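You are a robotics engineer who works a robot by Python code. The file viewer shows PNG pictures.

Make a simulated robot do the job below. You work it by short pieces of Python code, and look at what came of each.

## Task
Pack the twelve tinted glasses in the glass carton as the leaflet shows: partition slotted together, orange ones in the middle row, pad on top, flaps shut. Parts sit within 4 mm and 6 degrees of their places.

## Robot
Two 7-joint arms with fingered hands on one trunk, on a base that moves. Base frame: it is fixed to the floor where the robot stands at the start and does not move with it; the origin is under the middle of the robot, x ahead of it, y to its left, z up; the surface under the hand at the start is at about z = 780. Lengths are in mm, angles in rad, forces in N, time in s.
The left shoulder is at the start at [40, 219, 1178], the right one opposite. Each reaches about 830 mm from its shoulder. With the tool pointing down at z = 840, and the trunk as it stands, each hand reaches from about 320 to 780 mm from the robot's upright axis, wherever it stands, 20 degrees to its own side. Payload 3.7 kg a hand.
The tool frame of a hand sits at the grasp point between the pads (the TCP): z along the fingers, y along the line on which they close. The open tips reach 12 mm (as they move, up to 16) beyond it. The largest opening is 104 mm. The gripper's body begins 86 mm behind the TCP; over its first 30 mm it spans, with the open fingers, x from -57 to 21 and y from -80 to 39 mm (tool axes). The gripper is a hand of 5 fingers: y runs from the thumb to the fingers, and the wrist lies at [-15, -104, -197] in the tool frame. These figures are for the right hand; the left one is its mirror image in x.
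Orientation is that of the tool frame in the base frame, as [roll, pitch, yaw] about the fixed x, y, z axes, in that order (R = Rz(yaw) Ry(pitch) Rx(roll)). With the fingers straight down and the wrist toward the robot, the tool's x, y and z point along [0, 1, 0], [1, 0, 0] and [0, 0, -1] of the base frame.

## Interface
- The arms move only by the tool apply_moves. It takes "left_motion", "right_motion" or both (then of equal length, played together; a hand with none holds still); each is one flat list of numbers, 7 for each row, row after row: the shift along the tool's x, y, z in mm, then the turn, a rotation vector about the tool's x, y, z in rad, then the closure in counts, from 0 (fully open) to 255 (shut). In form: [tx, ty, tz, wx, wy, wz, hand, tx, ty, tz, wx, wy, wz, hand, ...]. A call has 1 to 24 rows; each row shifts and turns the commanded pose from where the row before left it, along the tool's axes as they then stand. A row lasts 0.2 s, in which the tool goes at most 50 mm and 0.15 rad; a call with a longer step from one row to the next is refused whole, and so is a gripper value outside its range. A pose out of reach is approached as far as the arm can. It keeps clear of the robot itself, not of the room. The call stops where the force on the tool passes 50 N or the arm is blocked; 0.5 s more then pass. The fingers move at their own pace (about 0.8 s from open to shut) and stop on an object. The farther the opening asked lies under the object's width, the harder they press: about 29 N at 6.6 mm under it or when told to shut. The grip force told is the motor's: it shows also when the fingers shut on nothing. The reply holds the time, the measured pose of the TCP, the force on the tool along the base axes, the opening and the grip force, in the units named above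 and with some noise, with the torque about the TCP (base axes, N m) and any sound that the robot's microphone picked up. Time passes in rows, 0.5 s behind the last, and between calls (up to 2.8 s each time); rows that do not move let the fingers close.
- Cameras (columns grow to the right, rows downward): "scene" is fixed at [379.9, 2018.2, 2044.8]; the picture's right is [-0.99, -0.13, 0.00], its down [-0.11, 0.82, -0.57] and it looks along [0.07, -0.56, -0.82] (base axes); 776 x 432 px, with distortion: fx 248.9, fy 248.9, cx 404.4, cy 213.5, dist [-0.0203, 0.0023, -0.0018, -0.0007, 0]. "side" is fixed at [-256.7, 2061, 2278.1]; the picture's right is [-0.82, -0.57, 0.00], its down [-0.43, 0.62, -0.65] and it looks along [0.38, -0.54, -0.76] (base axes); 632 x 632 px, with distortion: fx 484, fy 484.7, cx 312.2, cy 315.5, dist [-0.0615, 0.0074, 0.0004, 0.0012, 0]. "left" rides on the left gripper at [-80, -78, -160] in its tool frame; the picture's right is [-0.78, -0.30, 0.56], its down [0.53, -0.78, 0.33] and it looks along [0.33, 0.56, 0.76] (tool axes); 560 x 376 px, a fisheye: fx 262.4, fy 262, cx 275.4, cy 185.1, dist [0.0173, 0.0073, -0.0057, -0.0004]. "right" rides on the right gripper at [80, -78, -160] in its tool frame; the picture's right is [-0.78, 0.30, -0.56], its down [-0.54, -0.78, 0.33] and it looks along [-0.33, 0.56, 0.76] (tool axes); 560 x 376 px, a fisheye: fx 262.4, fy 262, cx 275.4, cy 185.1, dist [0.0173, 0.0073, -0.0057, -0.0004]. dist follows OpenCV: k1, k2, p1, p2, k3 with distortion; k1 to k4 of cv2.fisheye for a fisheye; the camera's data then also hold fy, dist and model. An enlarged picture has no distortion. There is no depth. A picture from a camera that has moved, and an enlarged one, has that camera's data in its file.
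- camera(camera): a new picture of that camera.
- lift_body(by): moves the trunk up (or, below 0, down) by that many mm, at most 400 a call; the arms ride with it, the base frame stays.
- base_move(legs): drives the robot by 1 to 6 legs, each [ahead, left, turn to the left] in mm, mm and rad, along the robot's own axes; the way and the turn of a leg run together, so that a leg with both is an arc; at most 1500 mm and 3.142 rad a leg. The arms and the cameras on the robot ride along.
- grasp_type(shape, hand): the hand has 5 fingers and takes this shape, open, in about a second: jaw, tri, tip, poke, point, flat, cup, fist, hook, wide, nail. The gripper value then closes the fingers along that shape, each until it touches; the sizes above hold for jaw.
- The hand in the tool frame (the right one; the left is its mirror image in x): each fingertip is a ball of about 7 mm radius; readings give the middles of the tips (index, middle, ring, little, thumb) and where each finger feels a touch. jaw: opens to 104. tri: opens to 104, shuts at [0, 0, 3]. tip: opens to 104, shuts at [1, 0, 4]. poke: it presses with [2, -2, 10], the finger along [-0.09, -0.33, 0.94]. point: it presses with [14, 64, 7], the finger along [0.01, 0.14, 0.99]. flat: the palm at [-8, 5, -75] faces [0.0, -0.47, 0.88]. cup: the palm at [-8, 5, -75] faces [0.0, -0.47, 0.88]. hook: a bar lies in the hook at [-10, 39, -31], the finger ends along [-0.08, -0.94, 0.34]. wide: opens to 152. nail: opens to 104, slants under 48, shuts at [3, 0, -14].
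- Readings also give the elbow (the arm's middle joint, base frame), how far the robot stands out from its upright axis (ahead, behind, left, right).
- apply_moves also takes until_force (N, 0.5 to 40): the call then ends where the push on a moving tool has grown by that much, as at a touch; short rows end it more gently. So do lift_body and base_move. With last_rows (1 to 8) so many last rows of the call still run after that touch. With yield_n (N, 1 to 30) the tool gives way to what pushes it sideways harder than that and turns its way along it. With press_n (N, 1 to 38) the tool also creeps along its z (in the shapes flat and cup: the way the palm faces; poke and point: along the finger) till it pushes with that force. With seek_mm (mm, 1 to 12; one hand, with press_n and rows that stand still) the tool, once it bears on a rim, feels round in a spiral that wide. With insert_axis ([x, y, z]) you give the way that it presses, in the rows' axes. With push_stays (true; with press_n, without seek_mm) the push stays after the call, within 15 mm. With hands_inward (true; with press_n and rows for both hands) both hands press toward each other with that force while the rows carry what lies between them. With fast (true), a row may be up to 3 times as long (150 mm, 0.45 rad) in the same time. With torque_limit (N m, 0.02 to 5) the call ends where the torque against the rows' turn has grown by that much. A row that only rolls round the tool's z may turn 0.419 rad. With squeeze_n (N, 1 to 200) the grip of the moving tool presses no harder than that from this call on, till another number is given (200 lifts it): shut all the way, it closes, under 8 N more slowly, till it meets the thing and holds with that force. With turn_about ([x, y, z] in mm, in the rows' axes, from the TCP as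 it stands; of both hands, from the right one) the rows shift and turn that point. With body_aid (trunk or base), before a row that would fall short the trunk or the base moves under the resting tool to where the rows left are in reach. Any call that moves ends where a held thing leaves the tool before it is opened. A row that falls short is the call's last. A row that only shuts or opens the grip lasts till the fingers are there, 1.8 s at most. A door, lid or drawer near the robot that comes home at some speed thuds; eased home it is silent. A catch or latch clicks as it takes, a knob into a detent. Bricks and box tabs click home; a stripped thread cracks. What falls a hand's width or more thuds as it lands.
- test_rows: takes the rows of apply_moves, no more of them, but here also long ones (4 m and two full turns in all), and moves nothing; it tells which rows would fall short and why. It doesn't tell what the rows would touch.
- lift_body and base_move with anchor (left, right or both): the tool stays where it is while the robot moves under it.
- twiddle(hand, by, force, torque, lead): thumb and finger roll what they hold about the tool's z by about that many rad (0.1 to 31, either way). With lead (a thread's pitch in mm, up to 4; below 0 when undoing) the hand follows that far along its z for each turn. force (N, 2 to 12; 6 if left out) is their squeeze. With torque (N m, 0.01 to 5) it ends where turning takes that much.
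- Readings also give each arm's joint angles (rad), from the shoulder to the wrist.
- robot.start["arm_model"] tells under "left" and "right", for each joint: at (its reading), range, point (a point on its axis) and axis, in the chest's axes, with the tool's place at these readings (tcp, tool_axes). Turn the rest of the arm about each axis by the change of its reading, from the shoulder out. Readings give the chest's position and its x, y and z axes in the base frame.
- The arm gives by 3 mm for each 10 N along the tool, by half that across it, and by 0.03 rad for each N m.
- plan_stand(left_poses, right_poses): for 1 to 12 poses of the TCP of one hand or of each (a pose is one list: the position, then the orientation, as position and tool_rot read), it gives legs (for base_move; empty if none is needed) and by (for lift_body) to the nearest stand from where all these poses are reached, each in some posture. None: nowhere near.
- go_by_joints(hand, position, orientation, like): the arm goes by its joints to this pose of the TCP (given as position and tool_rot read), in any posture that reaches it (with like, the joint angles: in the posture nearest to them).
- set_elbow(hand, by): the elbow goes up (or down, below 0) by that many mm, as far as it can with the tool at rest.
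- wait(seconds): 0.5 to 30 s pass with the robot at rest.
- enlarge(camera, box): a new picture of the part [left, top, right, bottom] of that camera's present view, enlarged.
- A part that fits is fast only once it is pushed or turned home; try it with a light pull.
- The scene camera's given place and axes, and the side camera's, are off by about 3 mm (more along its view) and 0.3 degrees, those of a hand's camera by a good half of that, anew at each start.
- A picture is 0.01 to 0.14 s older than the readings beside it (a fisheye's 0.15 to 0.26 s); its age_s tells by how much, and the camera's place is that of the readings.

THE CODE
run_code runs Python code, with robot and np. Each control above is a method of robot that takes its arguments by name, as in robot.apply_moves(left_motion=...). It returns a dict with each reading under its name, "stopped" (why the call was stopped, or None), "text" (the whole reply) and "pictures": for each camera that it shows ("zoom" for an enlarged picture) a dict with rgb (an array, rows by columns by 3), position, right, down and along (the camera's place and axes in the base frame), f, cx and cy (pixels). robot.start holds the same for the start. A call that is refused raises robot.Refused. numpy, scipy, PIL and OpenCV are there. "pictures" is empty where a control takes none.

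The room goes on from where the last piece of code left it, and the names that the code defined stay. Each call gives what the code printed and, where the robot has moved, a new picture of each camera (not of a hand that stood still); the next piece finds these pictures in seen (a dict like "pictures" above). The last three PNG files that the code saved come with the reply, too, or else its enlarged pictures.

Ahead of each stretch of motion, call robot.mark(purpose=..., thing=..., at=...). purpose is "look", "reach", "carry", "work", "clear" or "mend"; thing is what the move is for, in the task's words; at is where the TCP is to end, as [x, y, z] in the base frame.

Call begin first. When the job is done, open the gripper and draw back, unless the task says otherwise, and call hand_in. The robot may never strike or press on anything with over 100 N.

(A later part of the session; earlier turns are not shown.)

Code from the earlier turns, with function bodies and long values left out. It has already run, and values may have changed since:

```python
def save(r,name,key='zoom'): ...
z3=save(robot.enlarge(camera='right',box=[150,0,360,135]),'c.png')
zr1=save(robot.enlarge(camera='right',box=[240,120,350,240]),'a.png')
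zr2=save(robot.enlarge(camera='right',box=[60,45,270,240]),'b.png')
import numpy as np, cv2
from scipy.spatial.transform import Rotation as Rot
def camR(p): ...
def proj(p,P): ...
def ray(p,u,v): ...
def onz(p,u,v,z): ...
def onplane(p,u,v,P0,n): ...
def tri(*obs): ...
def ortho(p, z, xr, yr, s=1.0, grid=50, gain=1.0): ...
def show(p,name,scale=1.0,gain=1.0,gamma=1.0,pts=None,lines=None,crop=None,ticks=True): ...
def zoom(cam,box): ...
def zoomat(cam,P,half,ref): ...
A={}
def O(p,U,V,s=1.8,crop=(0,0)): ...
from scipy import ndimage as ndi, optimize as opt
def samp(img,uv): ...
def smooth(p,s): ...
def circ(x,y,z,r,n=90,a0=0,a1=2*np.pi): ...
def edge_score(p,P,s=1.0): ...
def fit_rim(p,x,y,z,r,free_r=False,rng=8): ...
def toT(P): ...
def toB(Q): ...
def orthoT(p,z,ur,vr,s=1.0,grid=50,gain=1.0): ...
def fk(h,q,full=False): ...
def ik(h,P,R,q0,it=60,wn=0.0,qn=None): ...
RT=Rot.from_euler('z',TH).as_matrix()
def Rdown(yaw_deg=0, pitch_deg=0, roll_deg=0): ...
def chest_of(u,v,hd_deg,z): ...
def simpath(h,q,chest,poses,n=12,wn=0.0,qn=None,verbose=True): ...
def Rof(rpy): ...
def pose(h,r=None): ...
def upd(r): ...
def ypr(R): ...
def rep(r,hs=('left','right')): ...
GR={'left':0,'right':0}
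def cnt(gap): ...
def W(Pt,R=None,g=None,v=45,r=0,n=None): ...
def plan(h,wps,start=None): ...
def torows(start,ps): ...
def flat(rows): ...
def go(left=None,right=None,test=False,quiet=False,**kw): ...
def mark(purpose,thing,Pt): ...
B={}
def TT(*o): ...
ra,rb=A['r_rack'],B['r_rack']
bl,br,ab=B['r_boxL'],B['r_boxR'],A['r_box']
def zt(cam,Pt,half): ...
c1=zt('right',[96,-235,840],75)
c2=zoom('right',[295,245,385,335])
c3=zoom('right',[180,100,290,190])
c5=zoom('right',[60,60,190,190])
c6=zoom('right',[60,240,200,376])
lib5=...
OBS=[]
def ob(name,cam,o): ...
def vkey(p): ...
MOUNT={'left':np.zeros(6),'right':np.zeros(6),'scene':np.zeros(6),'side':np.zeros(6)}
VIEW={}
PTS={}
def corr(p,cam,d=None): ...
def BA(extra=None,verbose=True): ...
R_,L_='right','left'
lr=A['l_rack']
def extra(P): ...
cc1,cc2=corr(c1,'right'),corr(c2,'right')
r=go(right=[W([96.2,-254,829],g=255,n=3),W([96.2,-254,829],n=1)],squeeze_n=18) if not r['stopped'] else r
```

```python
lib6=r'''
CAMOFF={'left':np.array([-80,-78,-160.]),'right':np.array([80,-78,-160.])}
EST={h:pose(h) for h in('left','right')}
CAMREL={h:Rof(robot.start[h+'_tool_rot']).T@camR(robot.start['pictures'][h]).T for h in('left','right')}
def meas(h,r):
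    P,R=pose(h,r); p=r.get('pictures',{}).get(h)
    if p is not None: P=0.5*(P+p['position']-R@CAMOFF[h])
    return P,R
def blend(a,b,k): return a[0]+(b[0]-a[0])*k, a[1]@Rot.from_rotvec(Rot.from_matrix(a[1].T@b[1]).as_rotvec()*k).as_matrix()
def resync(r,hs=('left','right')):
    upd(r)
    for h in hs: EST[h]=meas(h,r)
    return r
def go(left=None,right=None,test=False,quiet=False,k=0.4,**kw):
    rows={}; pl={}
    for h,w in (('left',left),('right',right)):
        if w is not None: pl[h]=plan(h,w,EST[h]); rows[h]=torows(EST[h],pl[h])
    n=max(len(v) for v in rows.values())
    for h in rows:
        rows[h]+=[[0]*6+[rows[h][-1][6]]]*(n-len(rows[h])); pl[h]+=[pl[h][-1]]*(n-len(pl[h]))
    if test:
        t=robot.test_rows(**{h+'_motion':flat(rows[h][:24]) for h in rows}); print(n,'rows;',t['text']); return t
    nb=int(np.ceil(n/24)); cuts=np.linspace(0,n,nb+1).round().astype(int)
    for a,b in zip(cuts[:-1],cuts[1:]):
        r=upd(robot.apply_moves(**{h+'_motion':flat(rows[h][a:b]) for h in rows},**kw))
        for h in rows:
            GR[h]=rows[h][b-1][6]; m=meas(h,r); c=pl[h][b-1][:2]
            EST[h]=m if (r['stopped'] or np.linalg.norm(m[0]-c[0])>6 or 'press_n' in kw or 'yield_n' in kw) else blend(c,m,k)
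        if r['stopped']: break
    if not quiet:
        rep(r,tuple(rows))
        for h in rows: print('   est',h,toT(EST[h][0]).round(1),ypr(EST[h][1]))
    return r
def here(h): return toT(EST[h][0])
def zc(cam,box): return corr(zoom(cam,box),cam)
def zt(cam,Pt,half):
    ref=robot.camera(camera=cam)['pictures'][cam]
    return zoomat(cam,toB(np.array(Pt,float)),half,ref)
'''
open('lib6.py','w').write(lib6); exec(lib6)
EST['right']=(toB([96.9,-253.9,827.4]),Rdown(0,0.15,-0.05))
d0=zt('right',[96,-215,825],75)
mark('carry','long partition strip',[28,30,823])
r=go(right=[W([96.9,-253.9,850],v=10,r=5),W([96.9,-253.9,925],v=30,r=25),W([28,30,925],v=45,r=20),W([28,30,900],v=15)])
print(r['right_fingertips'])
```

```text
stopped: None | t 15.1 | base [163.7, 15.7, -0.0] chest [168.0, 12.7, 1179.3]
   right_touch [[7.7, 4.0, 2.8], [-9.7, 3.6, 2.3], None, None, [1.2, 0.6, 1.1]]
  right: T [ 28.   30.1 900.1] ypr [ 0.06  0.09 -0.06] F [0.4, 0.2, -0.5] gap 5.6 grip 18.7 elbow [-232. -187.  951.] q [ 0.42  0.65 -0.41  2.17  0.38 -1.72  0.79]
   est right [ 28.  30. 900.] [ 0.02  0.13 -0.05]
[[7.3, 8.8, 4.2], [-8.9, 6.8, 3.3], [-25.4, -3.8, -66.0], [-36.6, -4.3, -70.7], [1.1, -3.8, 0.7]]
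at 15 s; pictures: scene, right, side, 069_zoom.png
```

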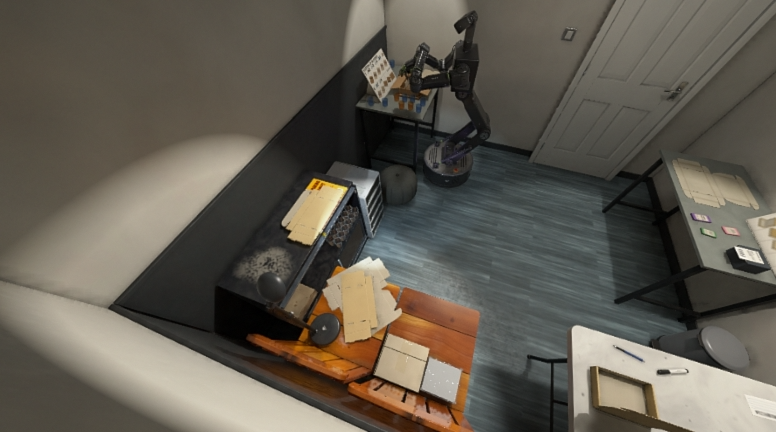

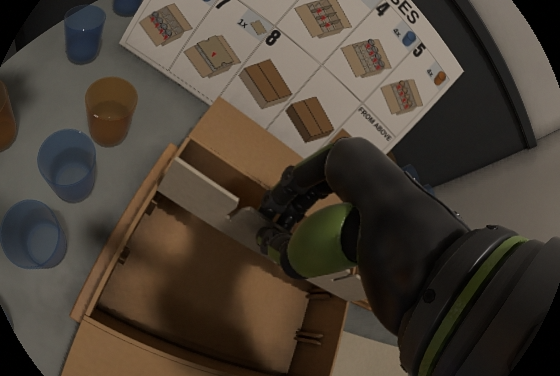

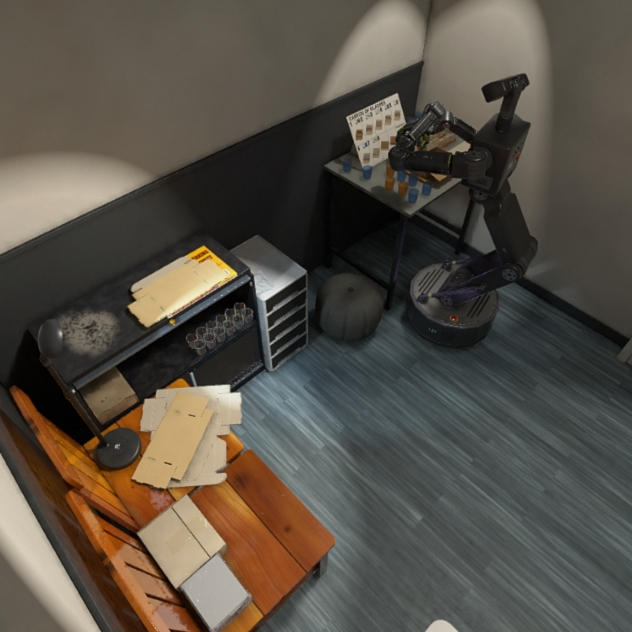

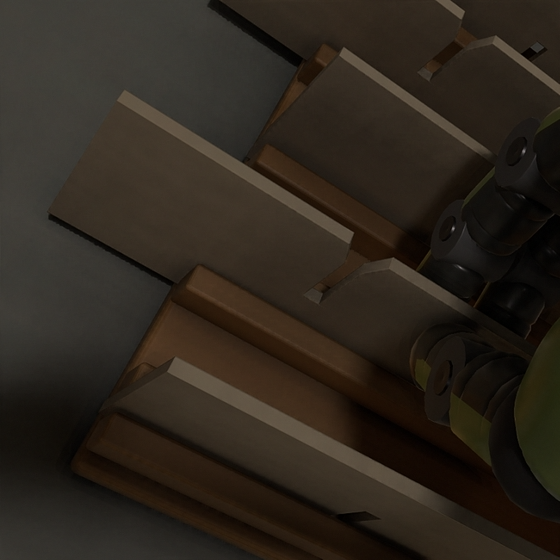

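```python
e1=zoom('right',[135,135,265,265]); show(e1,'a.png',1.8,gain=1.8)
e2=zoom('right',[285,255,385,355]); show(e2,'b.png',1.8,gain=1.8)
e3=zoom('left',[430,50,560,200]); show(e3,'c.png',1.8,gain=1.5)
e4=zoom('scene',[388,60,444,98])
```

```text
at 15 s; pictures: a.png, b.png, c.png
```

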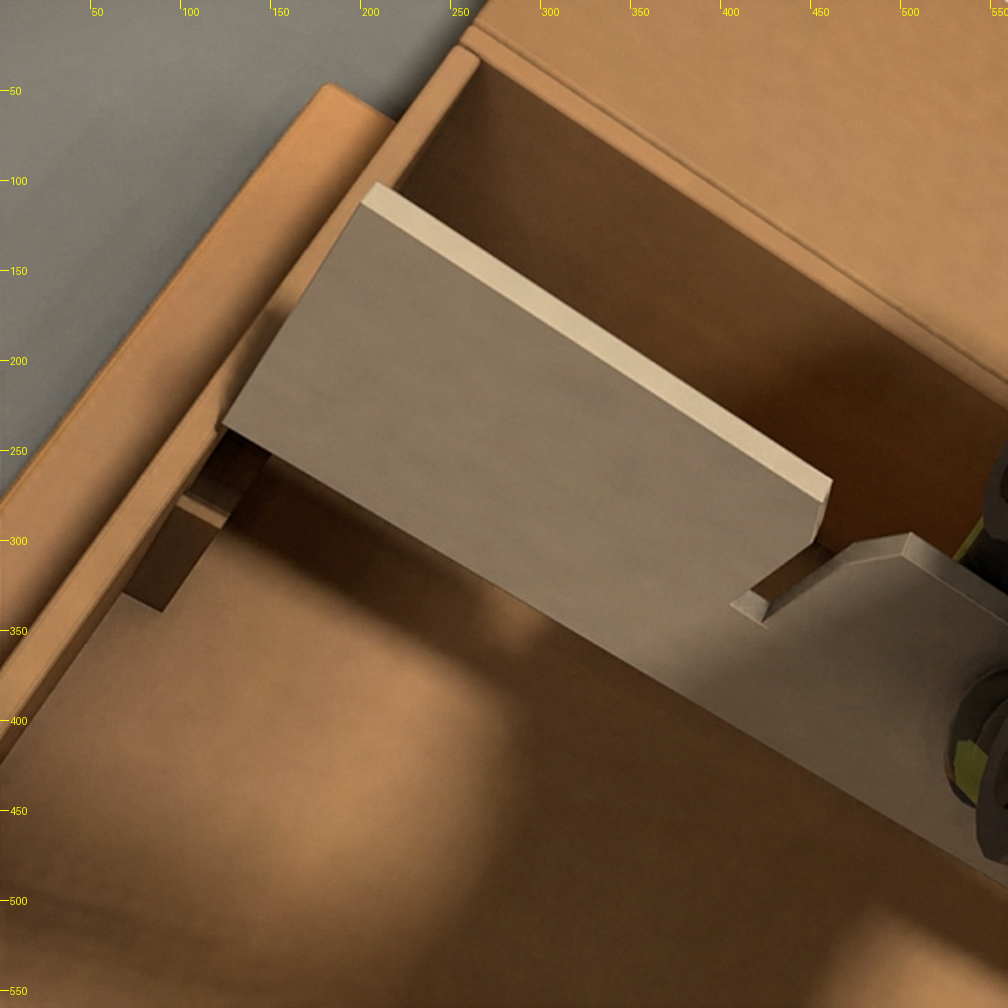

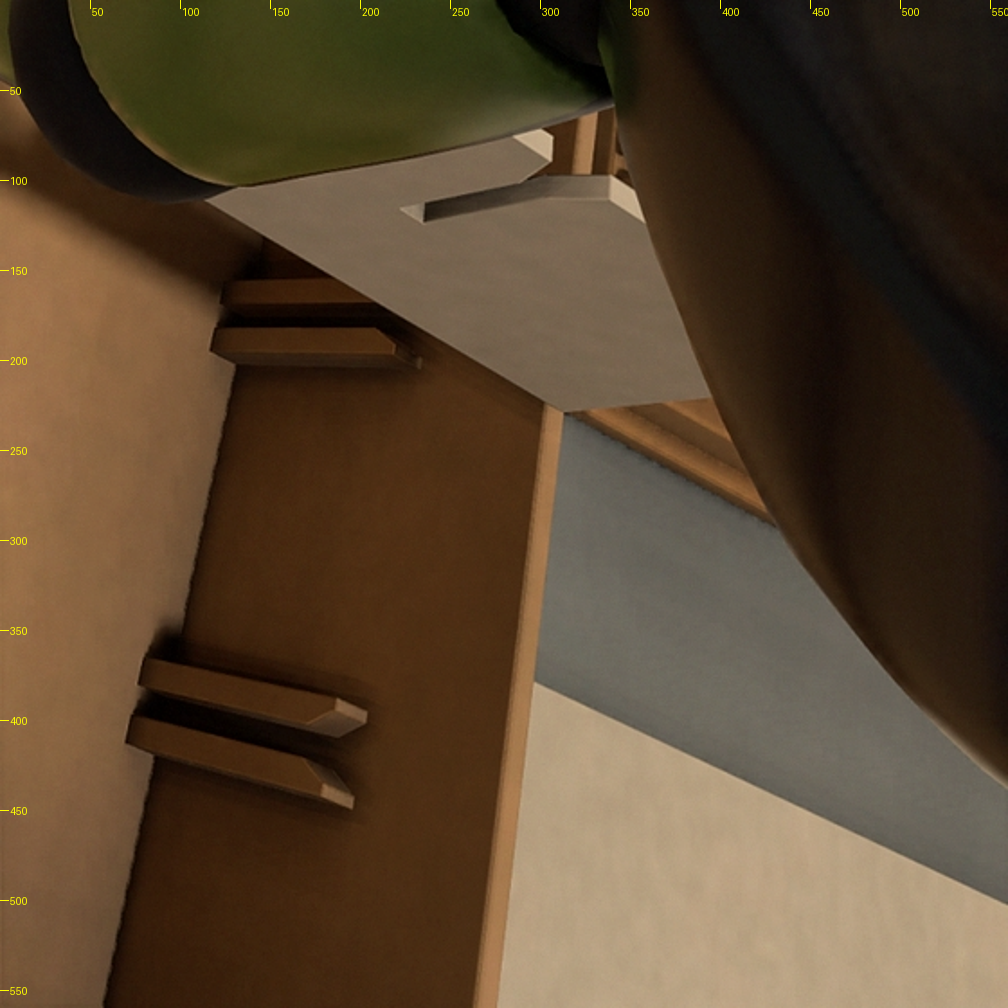

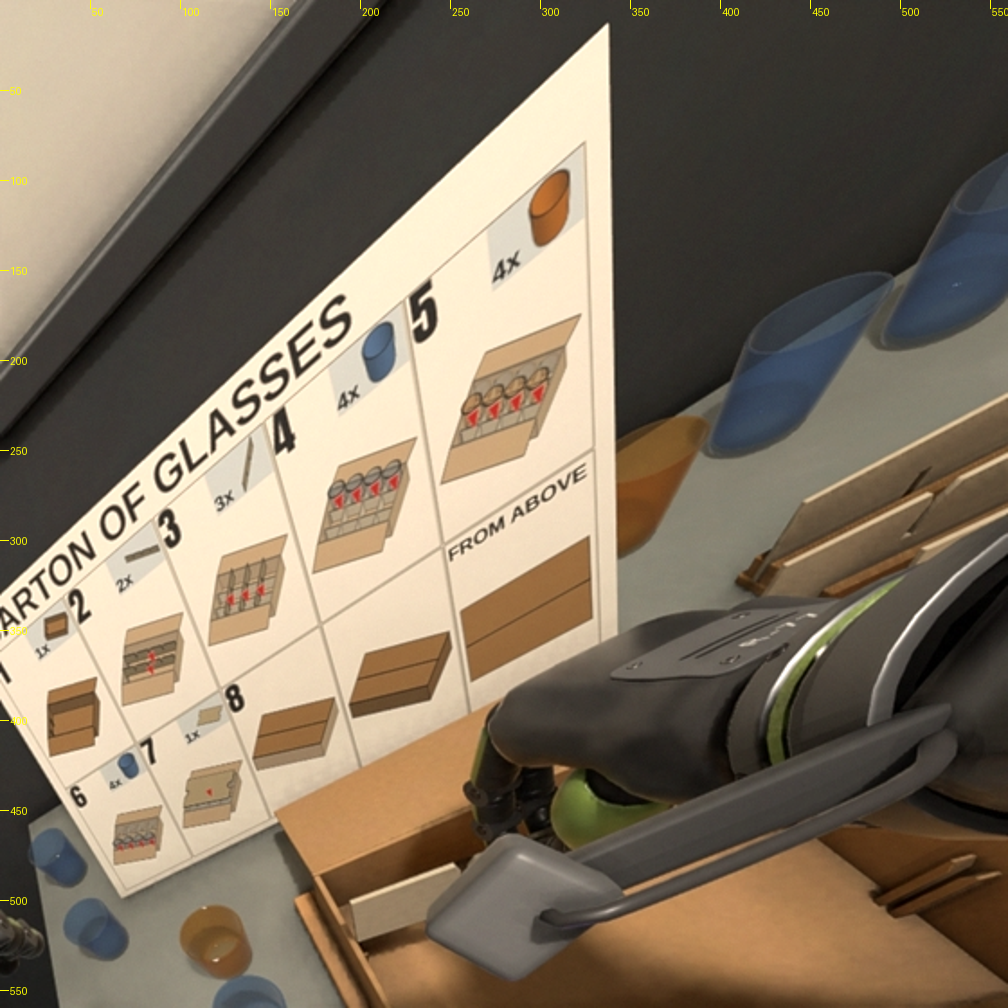

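```python
e5=zoom('right',[60,230,170,340]); show(e5,'a.png',1.8,gain=1.8)
e6=zoom('right',[270,316,350,376]); show(e6,'b.png',1.8,gain=1.8)
show(corr(e4,'scene'),'c.png',1.5,gain=1.4)
```

```text
at 15 s; pictures: a.png, b.png, c.png
```

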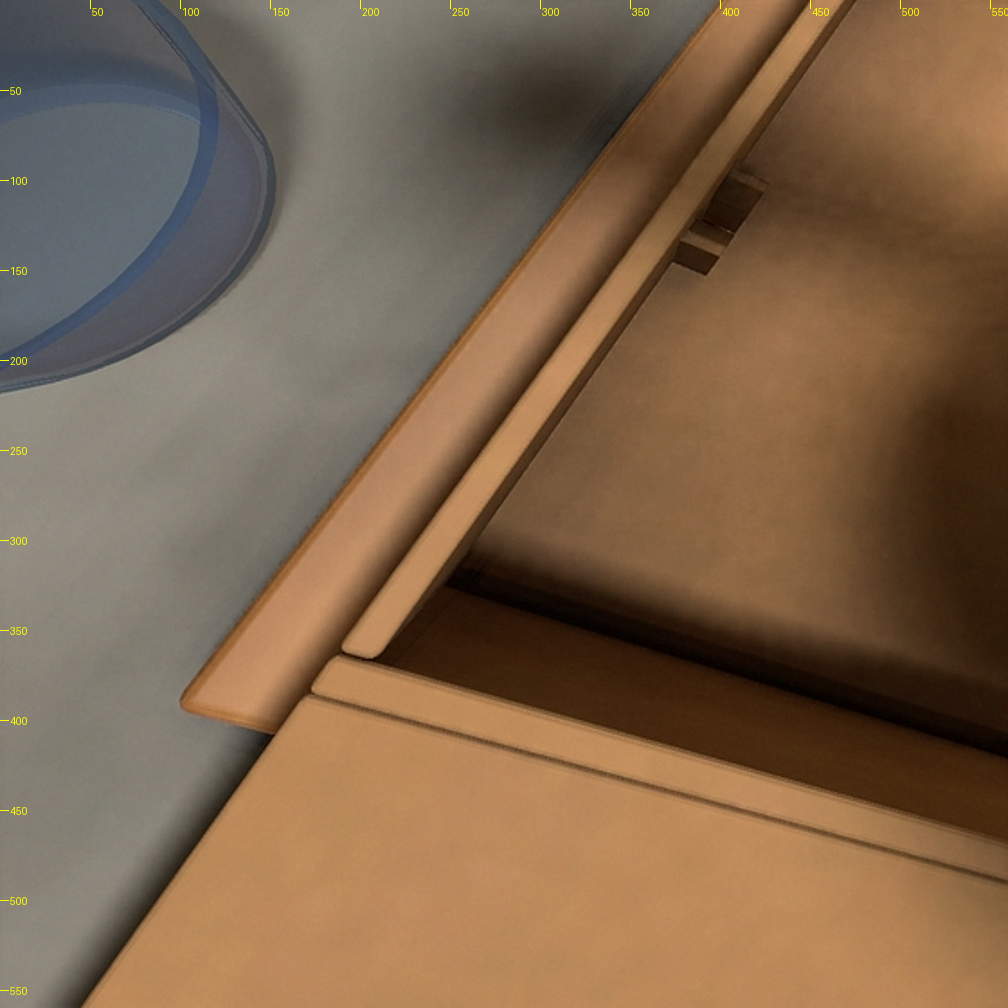

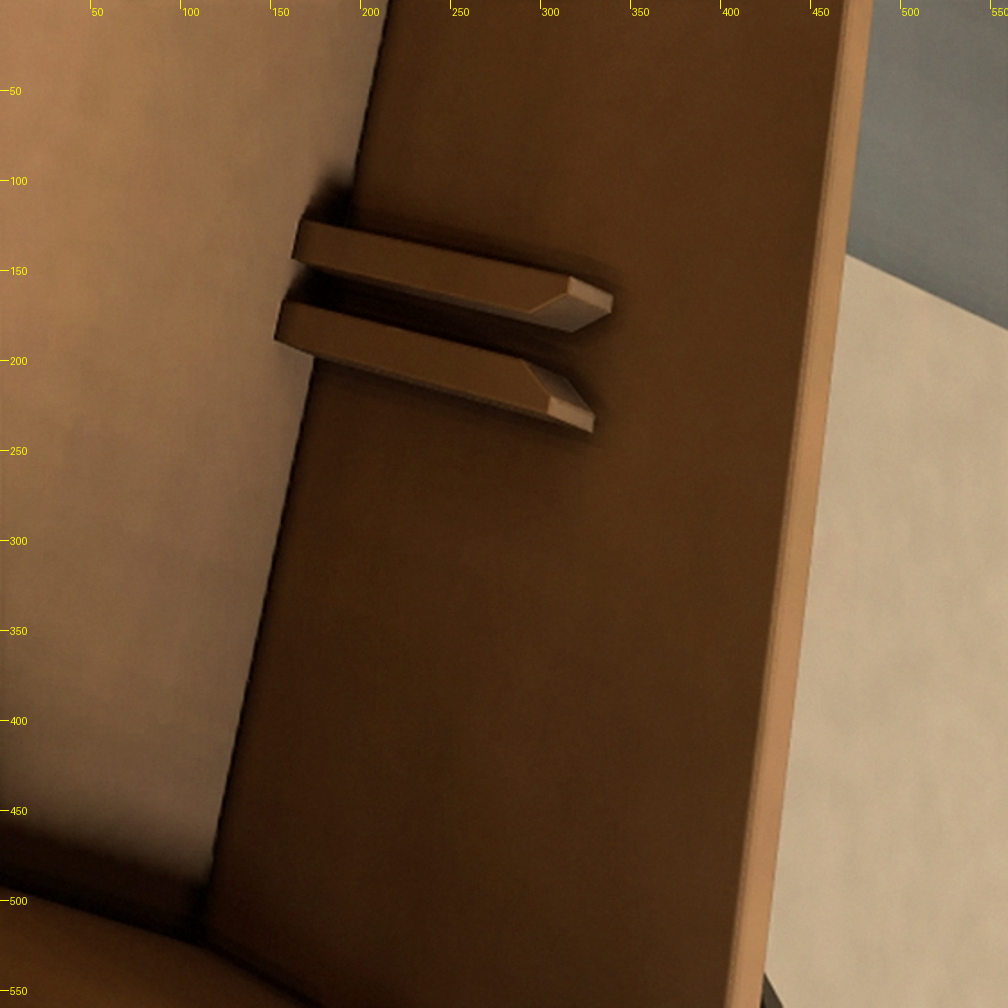

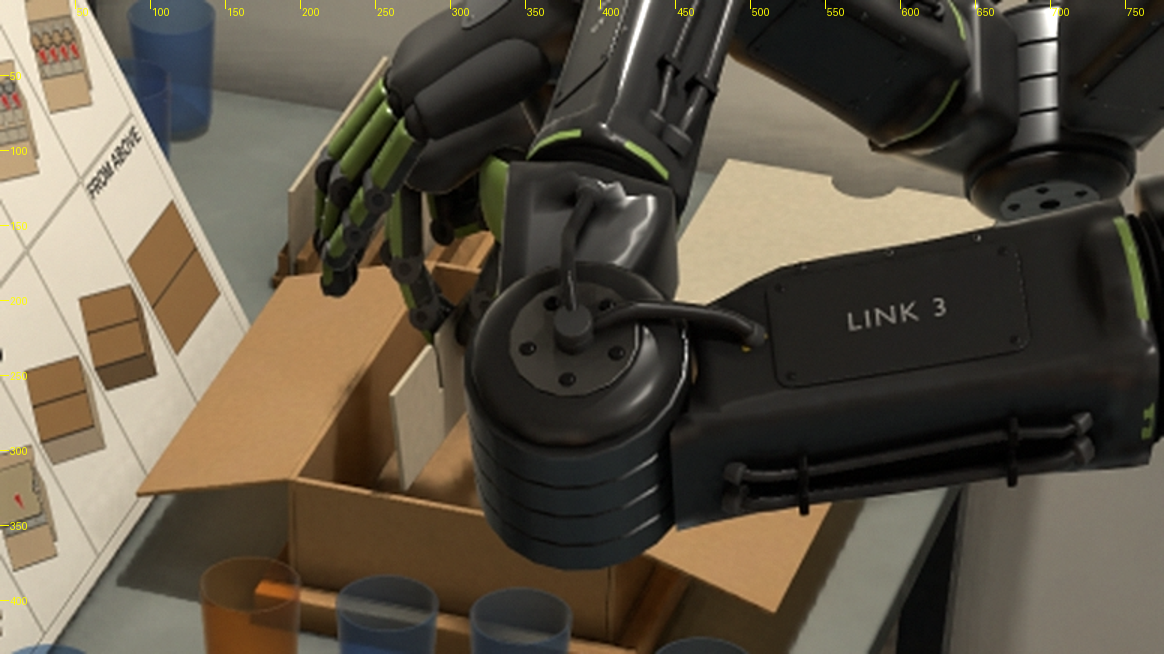

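```python
lib7=r'''
PAR={}   # name -> [value, prior, sigma]
MODEL={} # point name -> f(par) in table frame
def par(n,v,s): PAR[n]=[v,v,s]
def BA2(only=None,verbose=False,extra=None,free=None):
    obs=[o for o in OBS if (o[0] in MODEL or len({vkey(q[2][0]) for q in OBS if q[0]==o[0]})>1) and (only is None or vkey(o[2][0]) in only)]
    if only is not None: obs=[o for o in obs if o[0] in MODEL or o[0] in PTS]
    alln=sorted({o[0] for o in obs}); names=[n for n in alln if n not in MODEL and only is None]
    views=sorted({vkey(o[2][0]) for o in obs}); cams=sorted({o[1] for o in obs}); pn=[k for k in PAR if free is None or k.startswith(free)]
    X0=np.array([toB(PTS[n]) if n in PTS else tri(*[o[2] for o in obs if o[0]==n])[0] for n in names]).reshape(-1,3)
    ip=np.array([alln.index(o[0]) for o in obs]); iv=np.array([views.index(vkey(o[2][0])) for o in obs]); ic=np.array([cams.index(o[1]) for o in obs])
    Rs=np.array([camR(o[2][0]) for o in obs]); Ps=np.array([o[2][0]['position'] for o in obs],float)
    ds=np.array([camR(o[2][0])@ray(*o[2])[1] for o in obs]); fixed=np.array([o[1] in('scene','side') for o in obs])
    vfix=np.array([any(o[1] in('scene','side') and vkey(o[2][0])==v for o in obs) for v in views])
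    sig=np.where(fixed,0.0004,0.0008)
    sv=np.array([.7]*3+[.0012]*3); sc=np.array([([3,3,5]+[.005]*3 if c in('scene','side') else [1.3]*3+[.0025]*3) for c in cams])
    nP,nV,nC=len(names),len(views),(len(cams) if only is None else 0)
    p0=np.array([PAR[k][1] for k in pn]); ps=np.array([PAR[k][2] for k in pn]); base={k:v[0] for k,v in PAR.items()}
    def un(x):
        C=x[3*nP+6*nV:3*nP+6*nV+6*nC].reshape(-1,6)*sc if nC else np.array([MOUNT[c] for c in cams])
        p=dict(base); p.update(zip(pn,p0+ps*x[3*nP+6*nV+6*nC:])); Xf=x[:3*nP].reshape(-1,3)
        X=np.array([toB(MODEL[n](p)) if n in MODEL else (Xf[names.index(n)] if n in names else toB(PTS[n])) for n in alln])
        return X,x[3*nP:3*nP+6*nV].reshape(-1,6)*sv*np.where(vfix,1e-3,1)[:,None],C,p
    def res(x):
        X,V,C,p=un(x); m=V[iv]+C[ic]
        c=np.einsum('nij,nj->ni',Rs,X[ip]-Ps)-m[:,:3]; c=Rot.from_rotvec(-m[:,3:]).apply(c); c/=np.linalg.norm(c,axis=1)[:,None]
        e=((c-ds)/sig[:,None]).ravel(); e=np.sign(e)*np.sqrt(2*4*(np.sqrt(1+e*e/4)-1))
        ex=extra({n:toT(X[i]) for i,n in enumerate(alln)}) if extra else []
        return np.concatenate([e,x[3*nP:],ex])
    x0=np.concatenate([X0.ravel(),np.zeros(6*(nV+nC)),(np.array([PAR[k][0] for k in pn])-p0)/ps])
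    s=opt.least_squares(res,x0,method='lm',max_nfev=40*len(x0))
    X,V,C,p=un(s.x); sd=np.sqrt(np.diag(np.linalg.inv(s.jac.T@s.jac)))[len(x0)-len(pn):]*ps
    if nC:
        for i,c in enumerate(cams): MOUNT[c]=C[i]; print(c,C[i][:3].round(1),(C[i][3:]*1000).round(1))
    for i,v in enumerate(views): VIEW[v]=V[i]
    for k in pn: PAR[k][0]=p[k]
    print(', '.join(f'{k}={p[k]:.2f}±{d:.2f}' for k,d in zip(pn,sd)))
    e=np.linalg.norm(s.fun[:3*len(obs)].reshape(-1,3),axis=1)
    for i,n in enumerate(alln):
        PTS[n]=toT(X[i])
        if verbose or e[ip==i].max()>2.5: print(f'  {n:8s}',PTS[n].round(1),'res',e[ip==i].round(1))
    if only is not None:
        for v in views: print('  view corr',VIEW[v][:3].round(1),(VIEW[v][3:]*1000).round(1))
def cart(p,u,v,h):
    a=np.radians(p['c_yaw']); return np.array([p['c_u']+u*np.cos(a)-v*np.sin(a),p['c_v']+u*np.sin(a)+v*np.cos(a),p['c_z']+h])
def PV(): return {k:v[0] for k,v in PAR.items()}
def body(pre):
    def f(p,q):
        R=Rot.from_euler('ZYX',[p[pre+'yaw'],p[pre+'tilt'],p[pre+'roll']],degrees=True).as_matrix()
        return np.array([p[pre+'u'],p[pre+'v'],p[pre+'z']])+R@np.asarray(q,float)
    return f
'''
open('lib7.py','w').write(lib7); exec(lib7)
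for n,v,s in [('c_u',1.7,5),('c_v',0,5),('c_z',784,3),('c_yaw',0.2,1),('c_a',87,1),('c_b',116.5,1),('c_H',69,3),('c_g',29.5,.5),('c_rd',6,2),('c_r1',2.2,1),('c_r2',6.2,1),('c_rh',42,4),('c_r3',4.7,1)]: par(n,v,s)
for n,(su,sv) in {'FL':(1,1),'FR':(1,-1),'NL':(-1,1),'NR':(-1,-1)}.items():
    MODEL[n]=lambda p,su=su,sv=sv:cart(p,su*p['c_a'],sv*p['c_b'],p['c_H']); MODEL['f'+n]=lambda p,su=su,sv=sv:cart(p,su*p['c_a'],sv*p['c_b'],0)
def rib(name,side,row,k,top):
    # k: -2,-1,1,2 edges from near to far on the ribs' inner faces
    def f(p):
        off=p['c_r2'] if abs(k)==2 else (p['c_r3'] if top else p['c_r1'])
        return cart(p,row*p['c_g']+np.sign(k)*off,side*(p['c_b']-p['c_rd']),p['c_rh'] if top else 0)
    MODEL[name]=f; return name
ob('FL',R_,O(e1,480,59)); ob('NL',R_,O(e5,374,662)); ob('fNL',R_,O(e5,445,587)); ob('fNR',R_,O(e6,205,943))
for k,q in zip((2,1,-1,-2),[(300,218),(292,258),(283,299),(274,339)]): ob(rib(f'RNb{k}',-1,-1,k,0),R_,O(e6,*q))
for k,q in zip((2,1,-1,-2),[(571,275),(566,291),(551,396),(548,413)]): ob(rib(f'RNt{k}',-1,-1,k,1),R_,O(e6,*q))
for k,q in zip((2,1,-1,-2),[(223,281),(219,303),(215,327),(211,349)]): ob(rib(f'RFb{k}',-1,1,k,0),R_,O(e2,*q))
ob(rib('LFb-2',1,1,-2,0),R_,O(e1,162,612)); ob(rib('LFt-2',1,1,-2,1),R_,O(e1,222,529)); ob(rib('LFt-1',1,1,-1,1),R_,O(e1,230,517))
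ob(rib('LNb-2',1,-1,-2,0),R_,O(e5,706,275)); ob(rib('LNt-2',1,-1,-2,1),R_,O(e5,720,256))
ob('LNb-2',R_,O(bl,486,670)); ob('LFb-2',R_,O(bl,691,540)); ob('RNb-2',R_,O(br,367,592)); ob('RFb-2',R_,O(br,560,361)); ob('RNt-2',R_,O(br,421,566)); ob('RNt2',R_,O(br,470,514))
OBS[:]=[o for o in OBS if not(o[0]=='flapFR' and o[2][0] is zr2)]
def extra(P): return [(P[k][2]-P['L1'][2])/0.5 for k in('S1','S2','S3','L2','L2s1')]+[(P['L1'][1]-P['L1b'][1])/.3,(P['L2'][1]-P['L2b'][1])/.3]
BA2(extra=extra)
print({k:PTS[k].round(1) for k in('L1','L1b','L2','S1','S2','S3','padFL','leafBL')})
```

```text
left [ 0.4 -1.8  1. ] [ 2.2 -2.4 -2.1]
right [-1.5  1.  -1.6] [ 0.2  4.  -0.5]
scene [ 1.1 -0.7  0.3] [2.4 4.8 1.4]
c_u=2.25±1.06, c_v=0.24±1.01, c_z=785.19±1.18, c_yaw=0.25±0.09, c_a=86.76±0.17, c_b=116.66±0.21, c_H=68.47±0.36, c_g=29.43±0.08, c_rd=6.31±0.11, c_r1=2.03±0.14, c_r2=5.96±0.08, c_rh=43.53±0.25, c_r3=4.39±0.15
  fNR      [ -84.  -116.8  785.2] res [2.7]
{'L1': array([  96.8, -168.6,  838.8]), 'L1b': array([  95.6, -168.7,  788.4]), 'L2': array([ 168.7, -168.3,  838.9]), 'S1': array([  60.8, -198.3,  838.8]), 'S2': array([ 133.1, -197.9,  838.8]), 'S3': array([ 204.9, -197.6,  838.8]), 'padFL': array([  -2.2, -170.1,  799.8]), 'leafBL': array([203.2, 291.8, 781.1])}
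at 15 s; pictures: none, as the robot has not moved
```

```python
def fit_body(obs,p0,sig=(5,5,1.0,3,8,3)):
    # obs: list of (model point, (corrected pic,u,v), weight); p: u,v,z,yaw,tilt(about v),roll(about u)
    rs=[ray(*o[1]) for o in obs]; p0=np.array(p0,float); sig=np.array(sig,float)
    def place(p,q): return p[:3]+Rot.from_euler('ZYX',p[3:],degrees=True).apply(np.asarray(q,float))
    def res(p):
        e=[]
        for o,(c,d) in zip(obs,rs):
            w=toB(place(p,o[0]))-c; e+=list((w/np.linalg.norm(w)-d)/0.0008*(o[2] if len(o)>2 else 1))
        return np.concatenate([e,(p-p0)/sig])
    s=opt.least_squares(res,p0); sd=np.sqrt(np.diag(np.linalg.inv(s.jac.T@s.jac)))
    print('pose',s.x.round(2),'sd',sd.round(2),'res',np.linalg.norm(s.fun[:-6].reshape(-1,3),axis=1).round(1))
    return s.x,(lambda q:place(s.x,q))
E1,E2=corr(e1,'right'),corr(e2,'right')
HL=115.0; HS=50.0
obsL=[((-1.5,HL,HS),O(E1,361,201)),((1.5,HL,HS),O(E1,377,182)),((-1.5,HL,0),O(E1,222,424)),
 ((-1.5,64,HS),O(E1,823,501)),((1.5,64,HS),O(E1,832,480)),((-1.5,54,HS),O(E1,903,554)),((1.5,54,HS),O(E1,911,533)),
 ((-1.5,61,24.5),O(E1,731,604),.5),((-1.5,57,24.5),O(E1,767,627),.5),
 ((-1.5,-HL,0),O(E2,562,412)),((-1.5,-57,24.5),O(E2,400,208),.5),((-1.5,-61,24.5),O(E2,424,223),.5),
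 ((-1.5,-54,HS),O(E2,552,162)),((1.5,-54,HS),O(E2,552,137)),((-1.5,-64,HS),O(E2,611,199)),((1.5,-64,HS),O(E2,611,174))]
ps,pl=fit_body(obsL,[28,0,861.3,0,0,0],(5,5,3,3,8,3))
for q in [(0,HL,0),(0,-HL,0),(0,HL,HS),(0,-HL,HS)]: print(q,pl(q).round(1))
E4=corr(e4,'scene'); E3=corr(e3,'left')
Ls=[toB(np.array([pl(q) for q in [(x,HL,0),(x,HL,HS),(x,-HL,HS),(x,-HL,0),(x,HL,0)]])) for x in(-1.5,1.5)]
show(E4,'a.png',4,gain=1.4,lines=Ls,crop=(180,180,400,380))
show(E3,'b.png',5,gain=1.4,lines=Ls,crop=(150,440,330,560))
```

```text
pose [ 2.4010e+01  1.9200e+00  8.5918e+02 -1.2900e+00  6.3900e+00 -9.0000e-02] sd [0.16 0.11 0.16 0.06 0.19 0.09] res [1.4 1.4 0.8 1.2 0.3 0.9 0.9 0.5 3.  1.6 0.9 0.6 0.5 1.2 0.6 0.8]
(0, 115.0, 0) [ 26.6 116.9 859. ]
(0, -115.0, 0) [  21.5 -113.1  859.3]
(0, 115.0, 50.0) [ 32.1 116.8 908.7]
(0, -115.0, 50.0) [  27.  -113.1  909. ]
at 15 s; pictures: a.png, b.png
```

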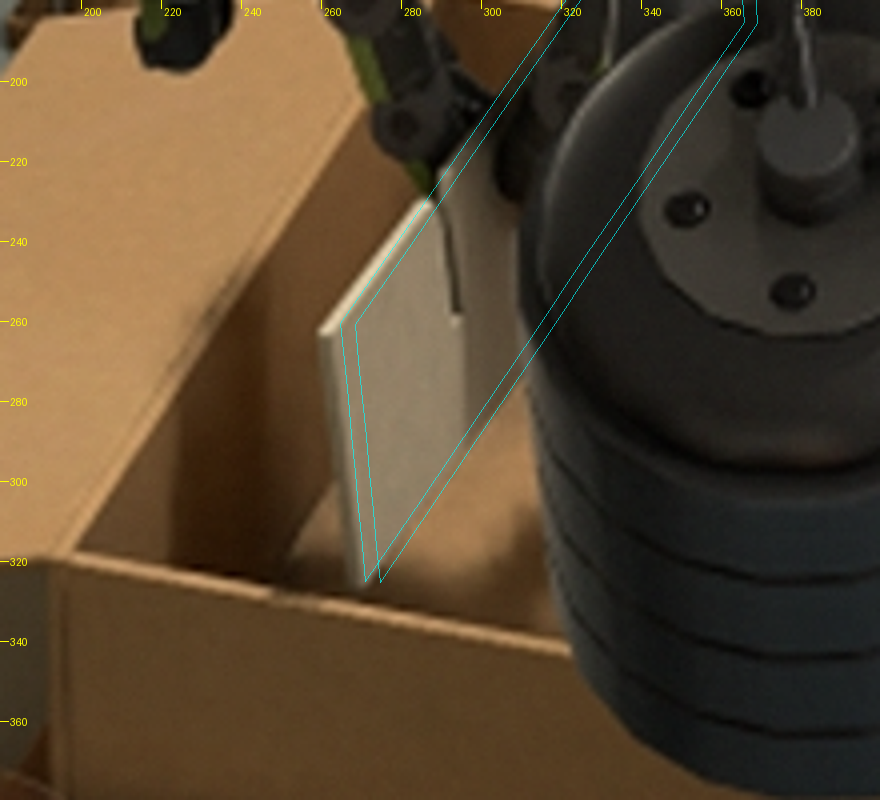

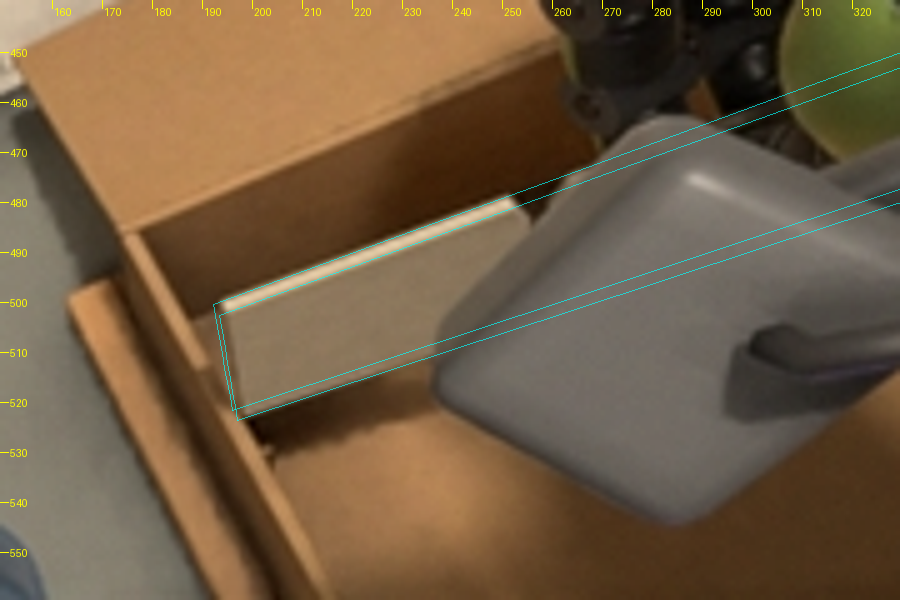

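```python
def carton_lines():
    p=PV(); a,b,H=p['c_a'],p['c_b'],p['c_H']
    L=[[cart(p,*q) for q in [(a,b,H),(a,-b,H),(-a,-b,H),(-a,b,H),(a,b,H)]],[cart(p,*q) for q in [(a,b,0),(a,-b,0),(-a,-b,0),(-a,b,0),(a,b,0)]]]
    return [toB(np.array(l)) for l in L]
show(E4,'a.png',4,gain=1.4,lines=Ls+carton_lines(),crop=(180,180,430,400))
show(E3,'b.png',5,gain=1.4,lines=Ls+carton_lines(),crop=(150,440,330,560))
show(E1,'c.png',1.8,gain=1.8,lines=Ls+carton_lines())
print(e4['position'],A['sc_box']['position'],e3['position'])
```

```text
[ 379.9 2018.2 2044.8] [ 379.9 2018.2 2044.8] [ 515.6  -69.5 1210.8]
at 15 s; pictures: a.png, b.png, c.png
```

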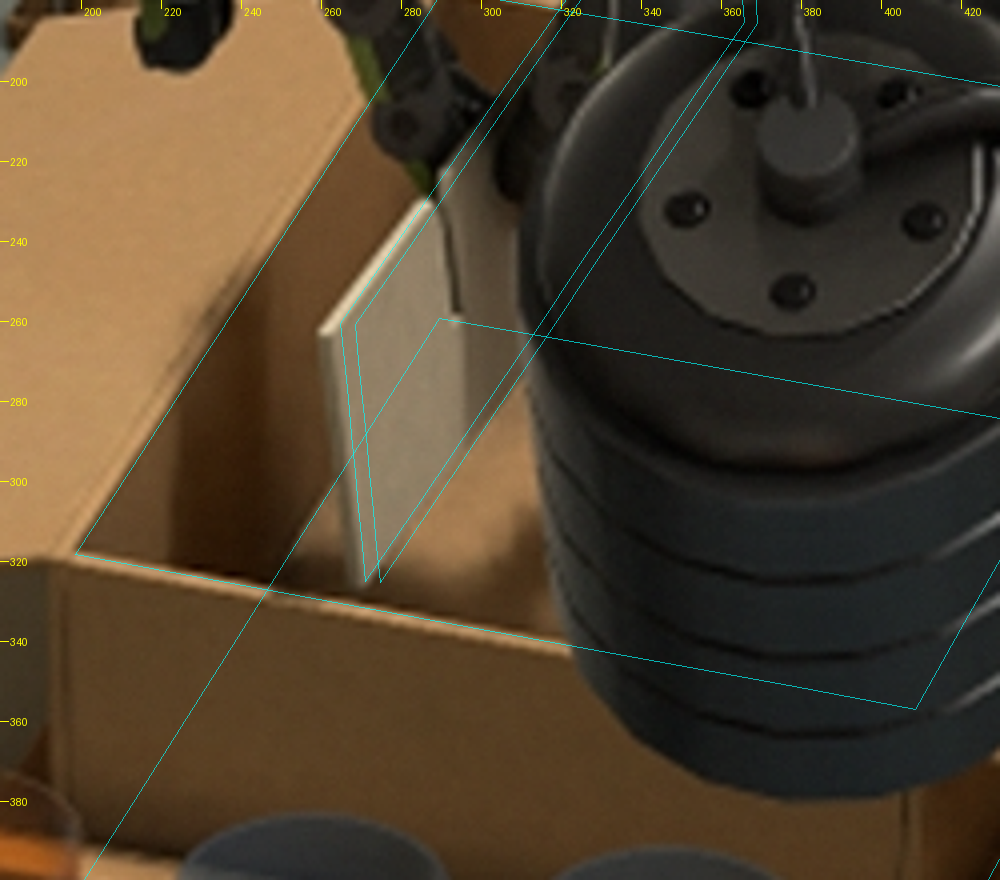

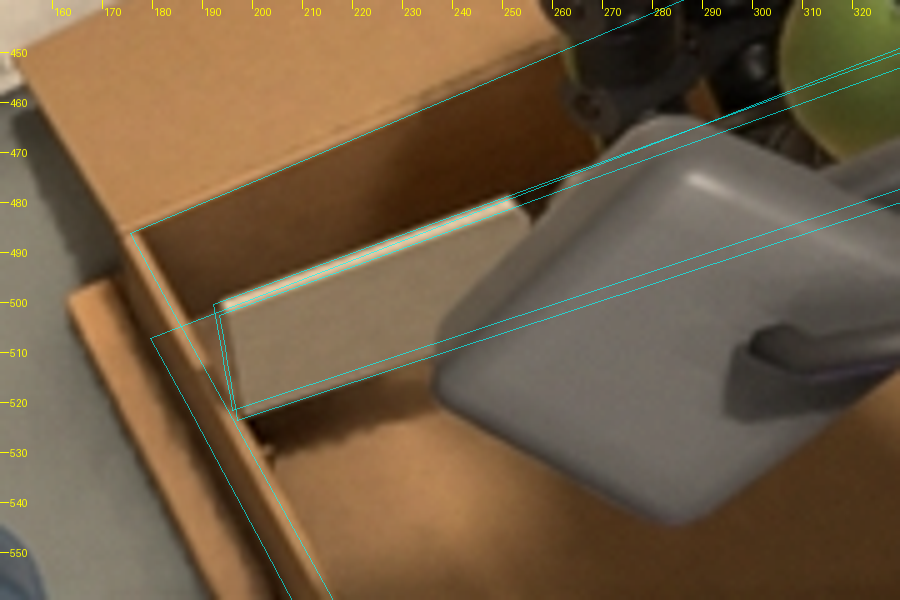

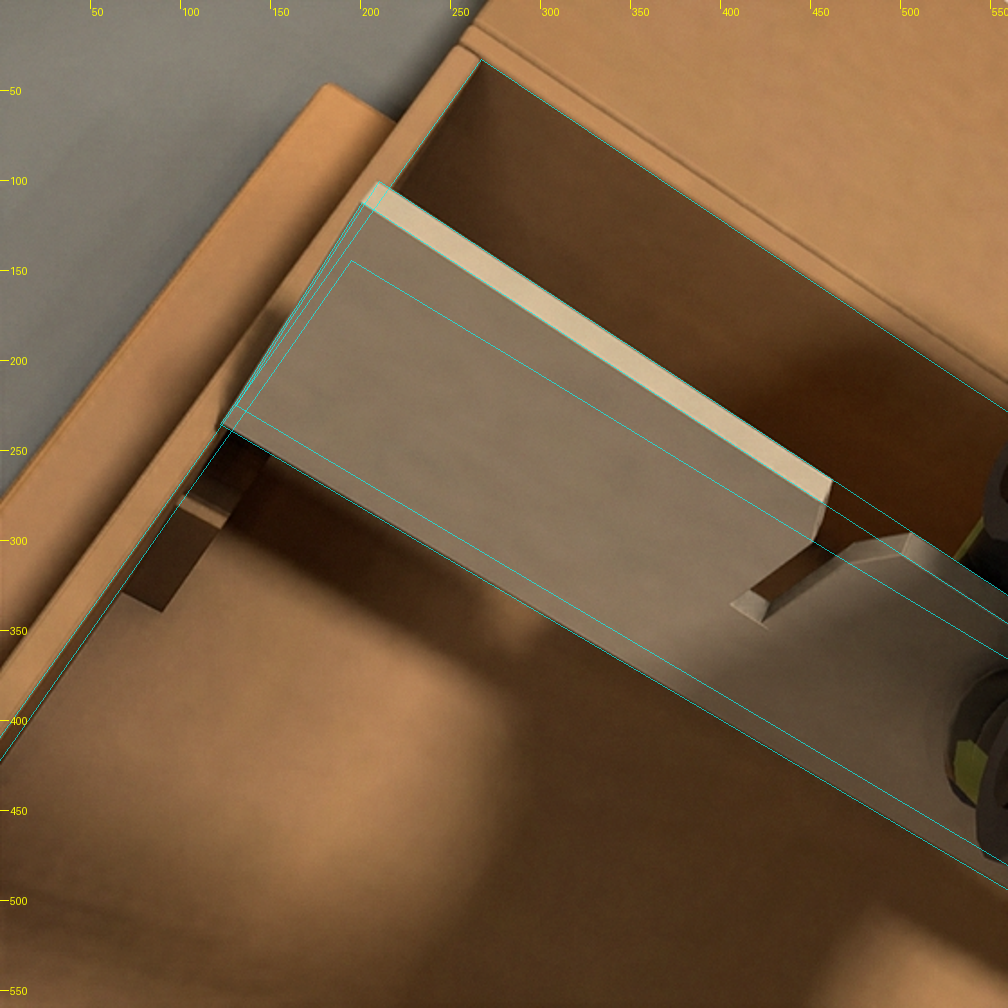

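```python
for n,v,s in [('s_HL',115,2),('s_H',50,2),('s_p',59,1),('s_f',5,1),('s_d',24.5,2),('s_HS',85.5,2)]: par(n,v,s)
def mkbody(pre,p0,sig=(5,5,5,3,8,3)):
    for k,v,s in zip(('u','v','z','yaw','tilt','roll'),p0,sig): par(pre+k,v,s)
def lp(x,key):
    # long strip model point; x=-1,0,1 near/mid/far face
    def q(p):
        HL,H,pt,f,d=p['s_HL'],p['s_H'],p['s_p'],p['s_f'],p['s_d']
        y,z={'TL':(HL,H),'BL':(HL,0),'TR':(-HL,H),'BR':(-HL,0),'1a':(pt+f,H),'1b':(pt-f,H),'2a':(f,H),'2b':(-f,H),'3a':(-pt+f,H),'3b':(-pt-f,H),
             '1c':(pt+2,d),'1d':(pt-2,d),'3c':(-pt+2,d),'3d':(-pt-2,d),'sTL':(p['s_HS'],H),'sTR':(-p['s_HS'],H),'sBL':(p['s_HS'],0),'sBR':(-p['s_HS'],0)}[key]
        return (1.5*x,y,z)
    return q
def obb(pre,x,key,cam,o):
    n=f'{pre}{key}{x}'; f=body(pre); q=lp(x,key); MODEL[n]=lambda p:f(p,q(p)); ob(n,cam,o)
mkbody('h1_',ps)
for x,k,o in [(-1,'TL',O(e1,361,201)),(1,'TL',O(e1,377,182)),(-1,'BL',O(e1,222,424)),(-1,'1a',O(e1,823,501)),(1,'1a',O(e1,832,480)),(-1,'1b',O(e1,903,554)),(1,'1b',O(e1,911,533)),
   (-1,'1c',O(e1,731,604)),(-1,'1d',O(e1,767,627)),(-1,'BR',O(e2,562,412)),(-1,'3c',O(e2,400,208)),(-1,'3d',O(e2,424,223)),(-1,'3a',O(e2,552,162)),(1,'3a',O(e2,552,137)),(-1,'3b',O(e2,611,199)),(1,'3b',O(e2,611,174))]: obb('h1_',x,k,R_,o)
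obb('h1_',0,'TL','scene',O(e4,328,332,4,(180,180))); obb('h1_',0,'BL','scene',O(e4,362,586,4,(180,180))); ob('FL','scene',O(e4,73,553,4,(180,180)))
obb('h1_',0,'TL',L_,O(e3,221,307,5,(150,440))); obb('h1_',-1,'BL',L_,O(e3,244,417,5,(150,440))); ob('FL',L_,O(e3,137,236,5,(150,440))); ob('RNt2',L_,O(e3,966,856)); 
mkbody('r1_',[96,-284,788.5,0,0,0],(5,5,5,1,2,.1))
OBS[:]=[o for o in OBS if o[0] not in('L1','L1b')]
for x,k,cam,o in [(0,'TL',R_,O(ra,307,346)),(0,'TL',R_,O(rb,212,349)),(0,'TL',L_,O(lr,874,796)),(0,'TL',R_,O(c1,103,178)),(-1,'BL',R_,O(ra,141,485)),(-1,'BL',R_,O(rb,96,409)),(-1,'BL',R_,O(c1,24,302)),
   (0,'TR',R_,O(c2,669,504)),(-1,'BR',R_,O(c2,358,511)),(-1,'1a',R_,O(c1,463,395)),(-1,'1b',R_,O(c1,526,433)),(-1,'1c',R_,O(c1,411,448)),(0,'3b',R_,O(A['r_rack2'],793,603)),(0,'3a',R_,O(A['r_rack2'],751,562))]: obb('r1_',x,k,cam,o)
def extra(P): return [(P[k][2]-P['r1_TL0'][2])/0.5 for k in('S1','S2','S3','L2','L2s1')]+[(P['L2'][1]-P['L2b'][1])/.3]
BA2(extra=extra)
print({k:PTS[k].round(1) for k in('r1_TL0','L2','S1','S2','S3','padFL','leafBL')})
```

```text
left [ 0.7 -1.5  1.4] [ 3.5 -4.8 -1.5]
right [-1.3  0.6 -1.9] [-0.4  3.7 -0.4]
scene [ 2.  -0.8  0.5] [2.5 4.6 1.5]
c_u=2.20±0.99, c_v=0.31±0.95, c_z=785.80±1.11, c_yaw=0.23±0.08, c_a=86.72±0.17, c_b=116.67±0.20, c_H=68.30±0.35, c_g=29.42±0.08, c_rd=6.29±0.11, c_r1=2.03±0.15, c_r2=5.95±0.08, c_rh=43.70±0.25, c_r3=4.39±0.15, s_HL=115.38±0.30, s_H=50.17±0.30, s_p=58.74±0.19, s_f=5.02±0.06, s_d=24.38±0.27, s_HS=85.50±2.00, h1_u=24.36±1.00, h1_v=1.58±0.97, h1_z=859.13±1.11, h1_yaw=-1.58±0.12, h1_tilt=6.34±0.24, h1_roll=-0.49±0.13, r1_u=97.36±1.13, r1_v=-283.93±1.09, r1_z=789.04±1.17, r1_yaw=0.22±0.12, r1_tilt=-0.05±0.25, r1_roll=-0.05±0.08
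  FL       [ 88.4 117.3 854.1] res [1.4 0.9 1.3 0.6 1.  0.3 2.7]
  RNt2     [ -20.8 -110.2  829.5] res [0.5 1.9 2.7]
  fNR      [ -84.  -116.7  785.8] res [2.9]
  h1_1d-1  [ 27.1  58.5 883. ] res [3.9]
{'r1_TL0': array([  96.9, -168.5,  839.1]), 'L2': array([ 168.6, -168.3,  839.2]), 'S1': array([  60.7, -198.3,  839.1]), 'S2': array([ 133. , -197.8,  839.1]), 'S3': array([ 204.8, -197.6,  839.1]), 'padFL': array([  -2.3, -170. ,  800.2]), 'leafBL': array([203.7, 292. , 781.2])}
at 15 s; pictures: none, as the robot has not moved
```

```python
def Tmat(P,R):
    T=np.eye(4); T[:3,:3]=R; T[:3,3]=P; return T
def Tbody(p): return Tmat(toB(np.array(p[:3],float)),RT@Rot.from_euler('ZYX',p[3:],degrees=True).as_matrix())
def Tcam(p): return Tmat(p['position'],camR(p).T)
def pbody(T): return np.concatenate([toT(T[:3,3]),Rot.from_matrix(RT.T@T[:3,:3]).as_euler('ZYX',degrees=True)])
HOLD={}
def sethold(h,p,pic):
    HOLD[h]=np.linalg.inv(Tmat(*EST[h]))@Tbody(p); HOLD[h+'c']=np.linalg.inv(Tcam(pic))@Tbody(p)
def WB(h,p,**kw):
    T=Tbody(p)@np.linalg.inv(HOLD[h]); return W(toT(T[:3,3]),T[:3,:3],**kw)
def strip_lines(T,HL=115.4,H=50.2):
    return [np.array([(T@np.array([*q,1]))[:3] for q in [(x,HL,0),(x,HL,H),(x,-HL,H),(x,-HL,0),(x,HL,0)]]) for x in(-1.5,1.5)]
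p=PV(); ph=[p['h1_'+k] for k in('u','v','z','yaw','tilt','roll')]; ph[5]=-0.35
sethold('right',ph,corr(e1,'right')); print(HOLD['right'].round(3))
r=go(right=[WB('right',[31.6,0.4,857.5,0.23,0,0],n=3)])
f1=zoom('right',[135,135,265,265]); f2=zoom('right',[285,255,385,355]); f5=zoom('right',[60,230,170,340])
F1,F2=corr(f1,'right'),corr(f2,'right')
Ts=Tcam(F1)@HOLD['rightc']; print(pbody(Ts).round(2))
show(F1,'a.png',1.8,gain=1.8,lines=strip_lines(Ts)+carton_lines()); show(F2,'b.png',1.8,gain=1.8,lines=strip_lines(Ts)+carton_lines())
```

```text
[[-2.8000e-02  1.0000e+00  2.0000e-03 -2.8406e+01]
 [ 9.9300e-01  2.7000e-02  1.1300e-01 -3.7420e+00]
 [ 1.1300e-01  5.0000e-03 -9.9400e-01  4.0926e+01]
 [ 0.0000e+00  0.0000e+00  0.0000e+00  1.0000e+00]]
stopped: None | t 16.1 | base [163.7, 15.7, -0.0] chest [167.7, 12.6, 1179.3]
   right_touch [[6.7, 3.7, 2.5], [-8.9, 3.1, 2.3], None, None, [1.3, 0.0, 1.0]]
  right: T [ 28.9  29.3 897.5] ypr [1.58 6.45 0.23] F [0.1, -0.4, 0.0] gap 5.2 grip 17.9 elbow [-250. -202.  950.] q [ 0.34  0.68 -0.41  2.22  0.29 -1.6   0.81]
   est right [ 29.4  28.9 898.2] [1.71 6.47 0.17]
[ 3.2240e+01  5.6000e-01  8.5459e+02 -6.0000e-02  6.0000e-02  2.0000e-01]
at 16 s; pictures: scene, right, side, a.png, b.png
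```

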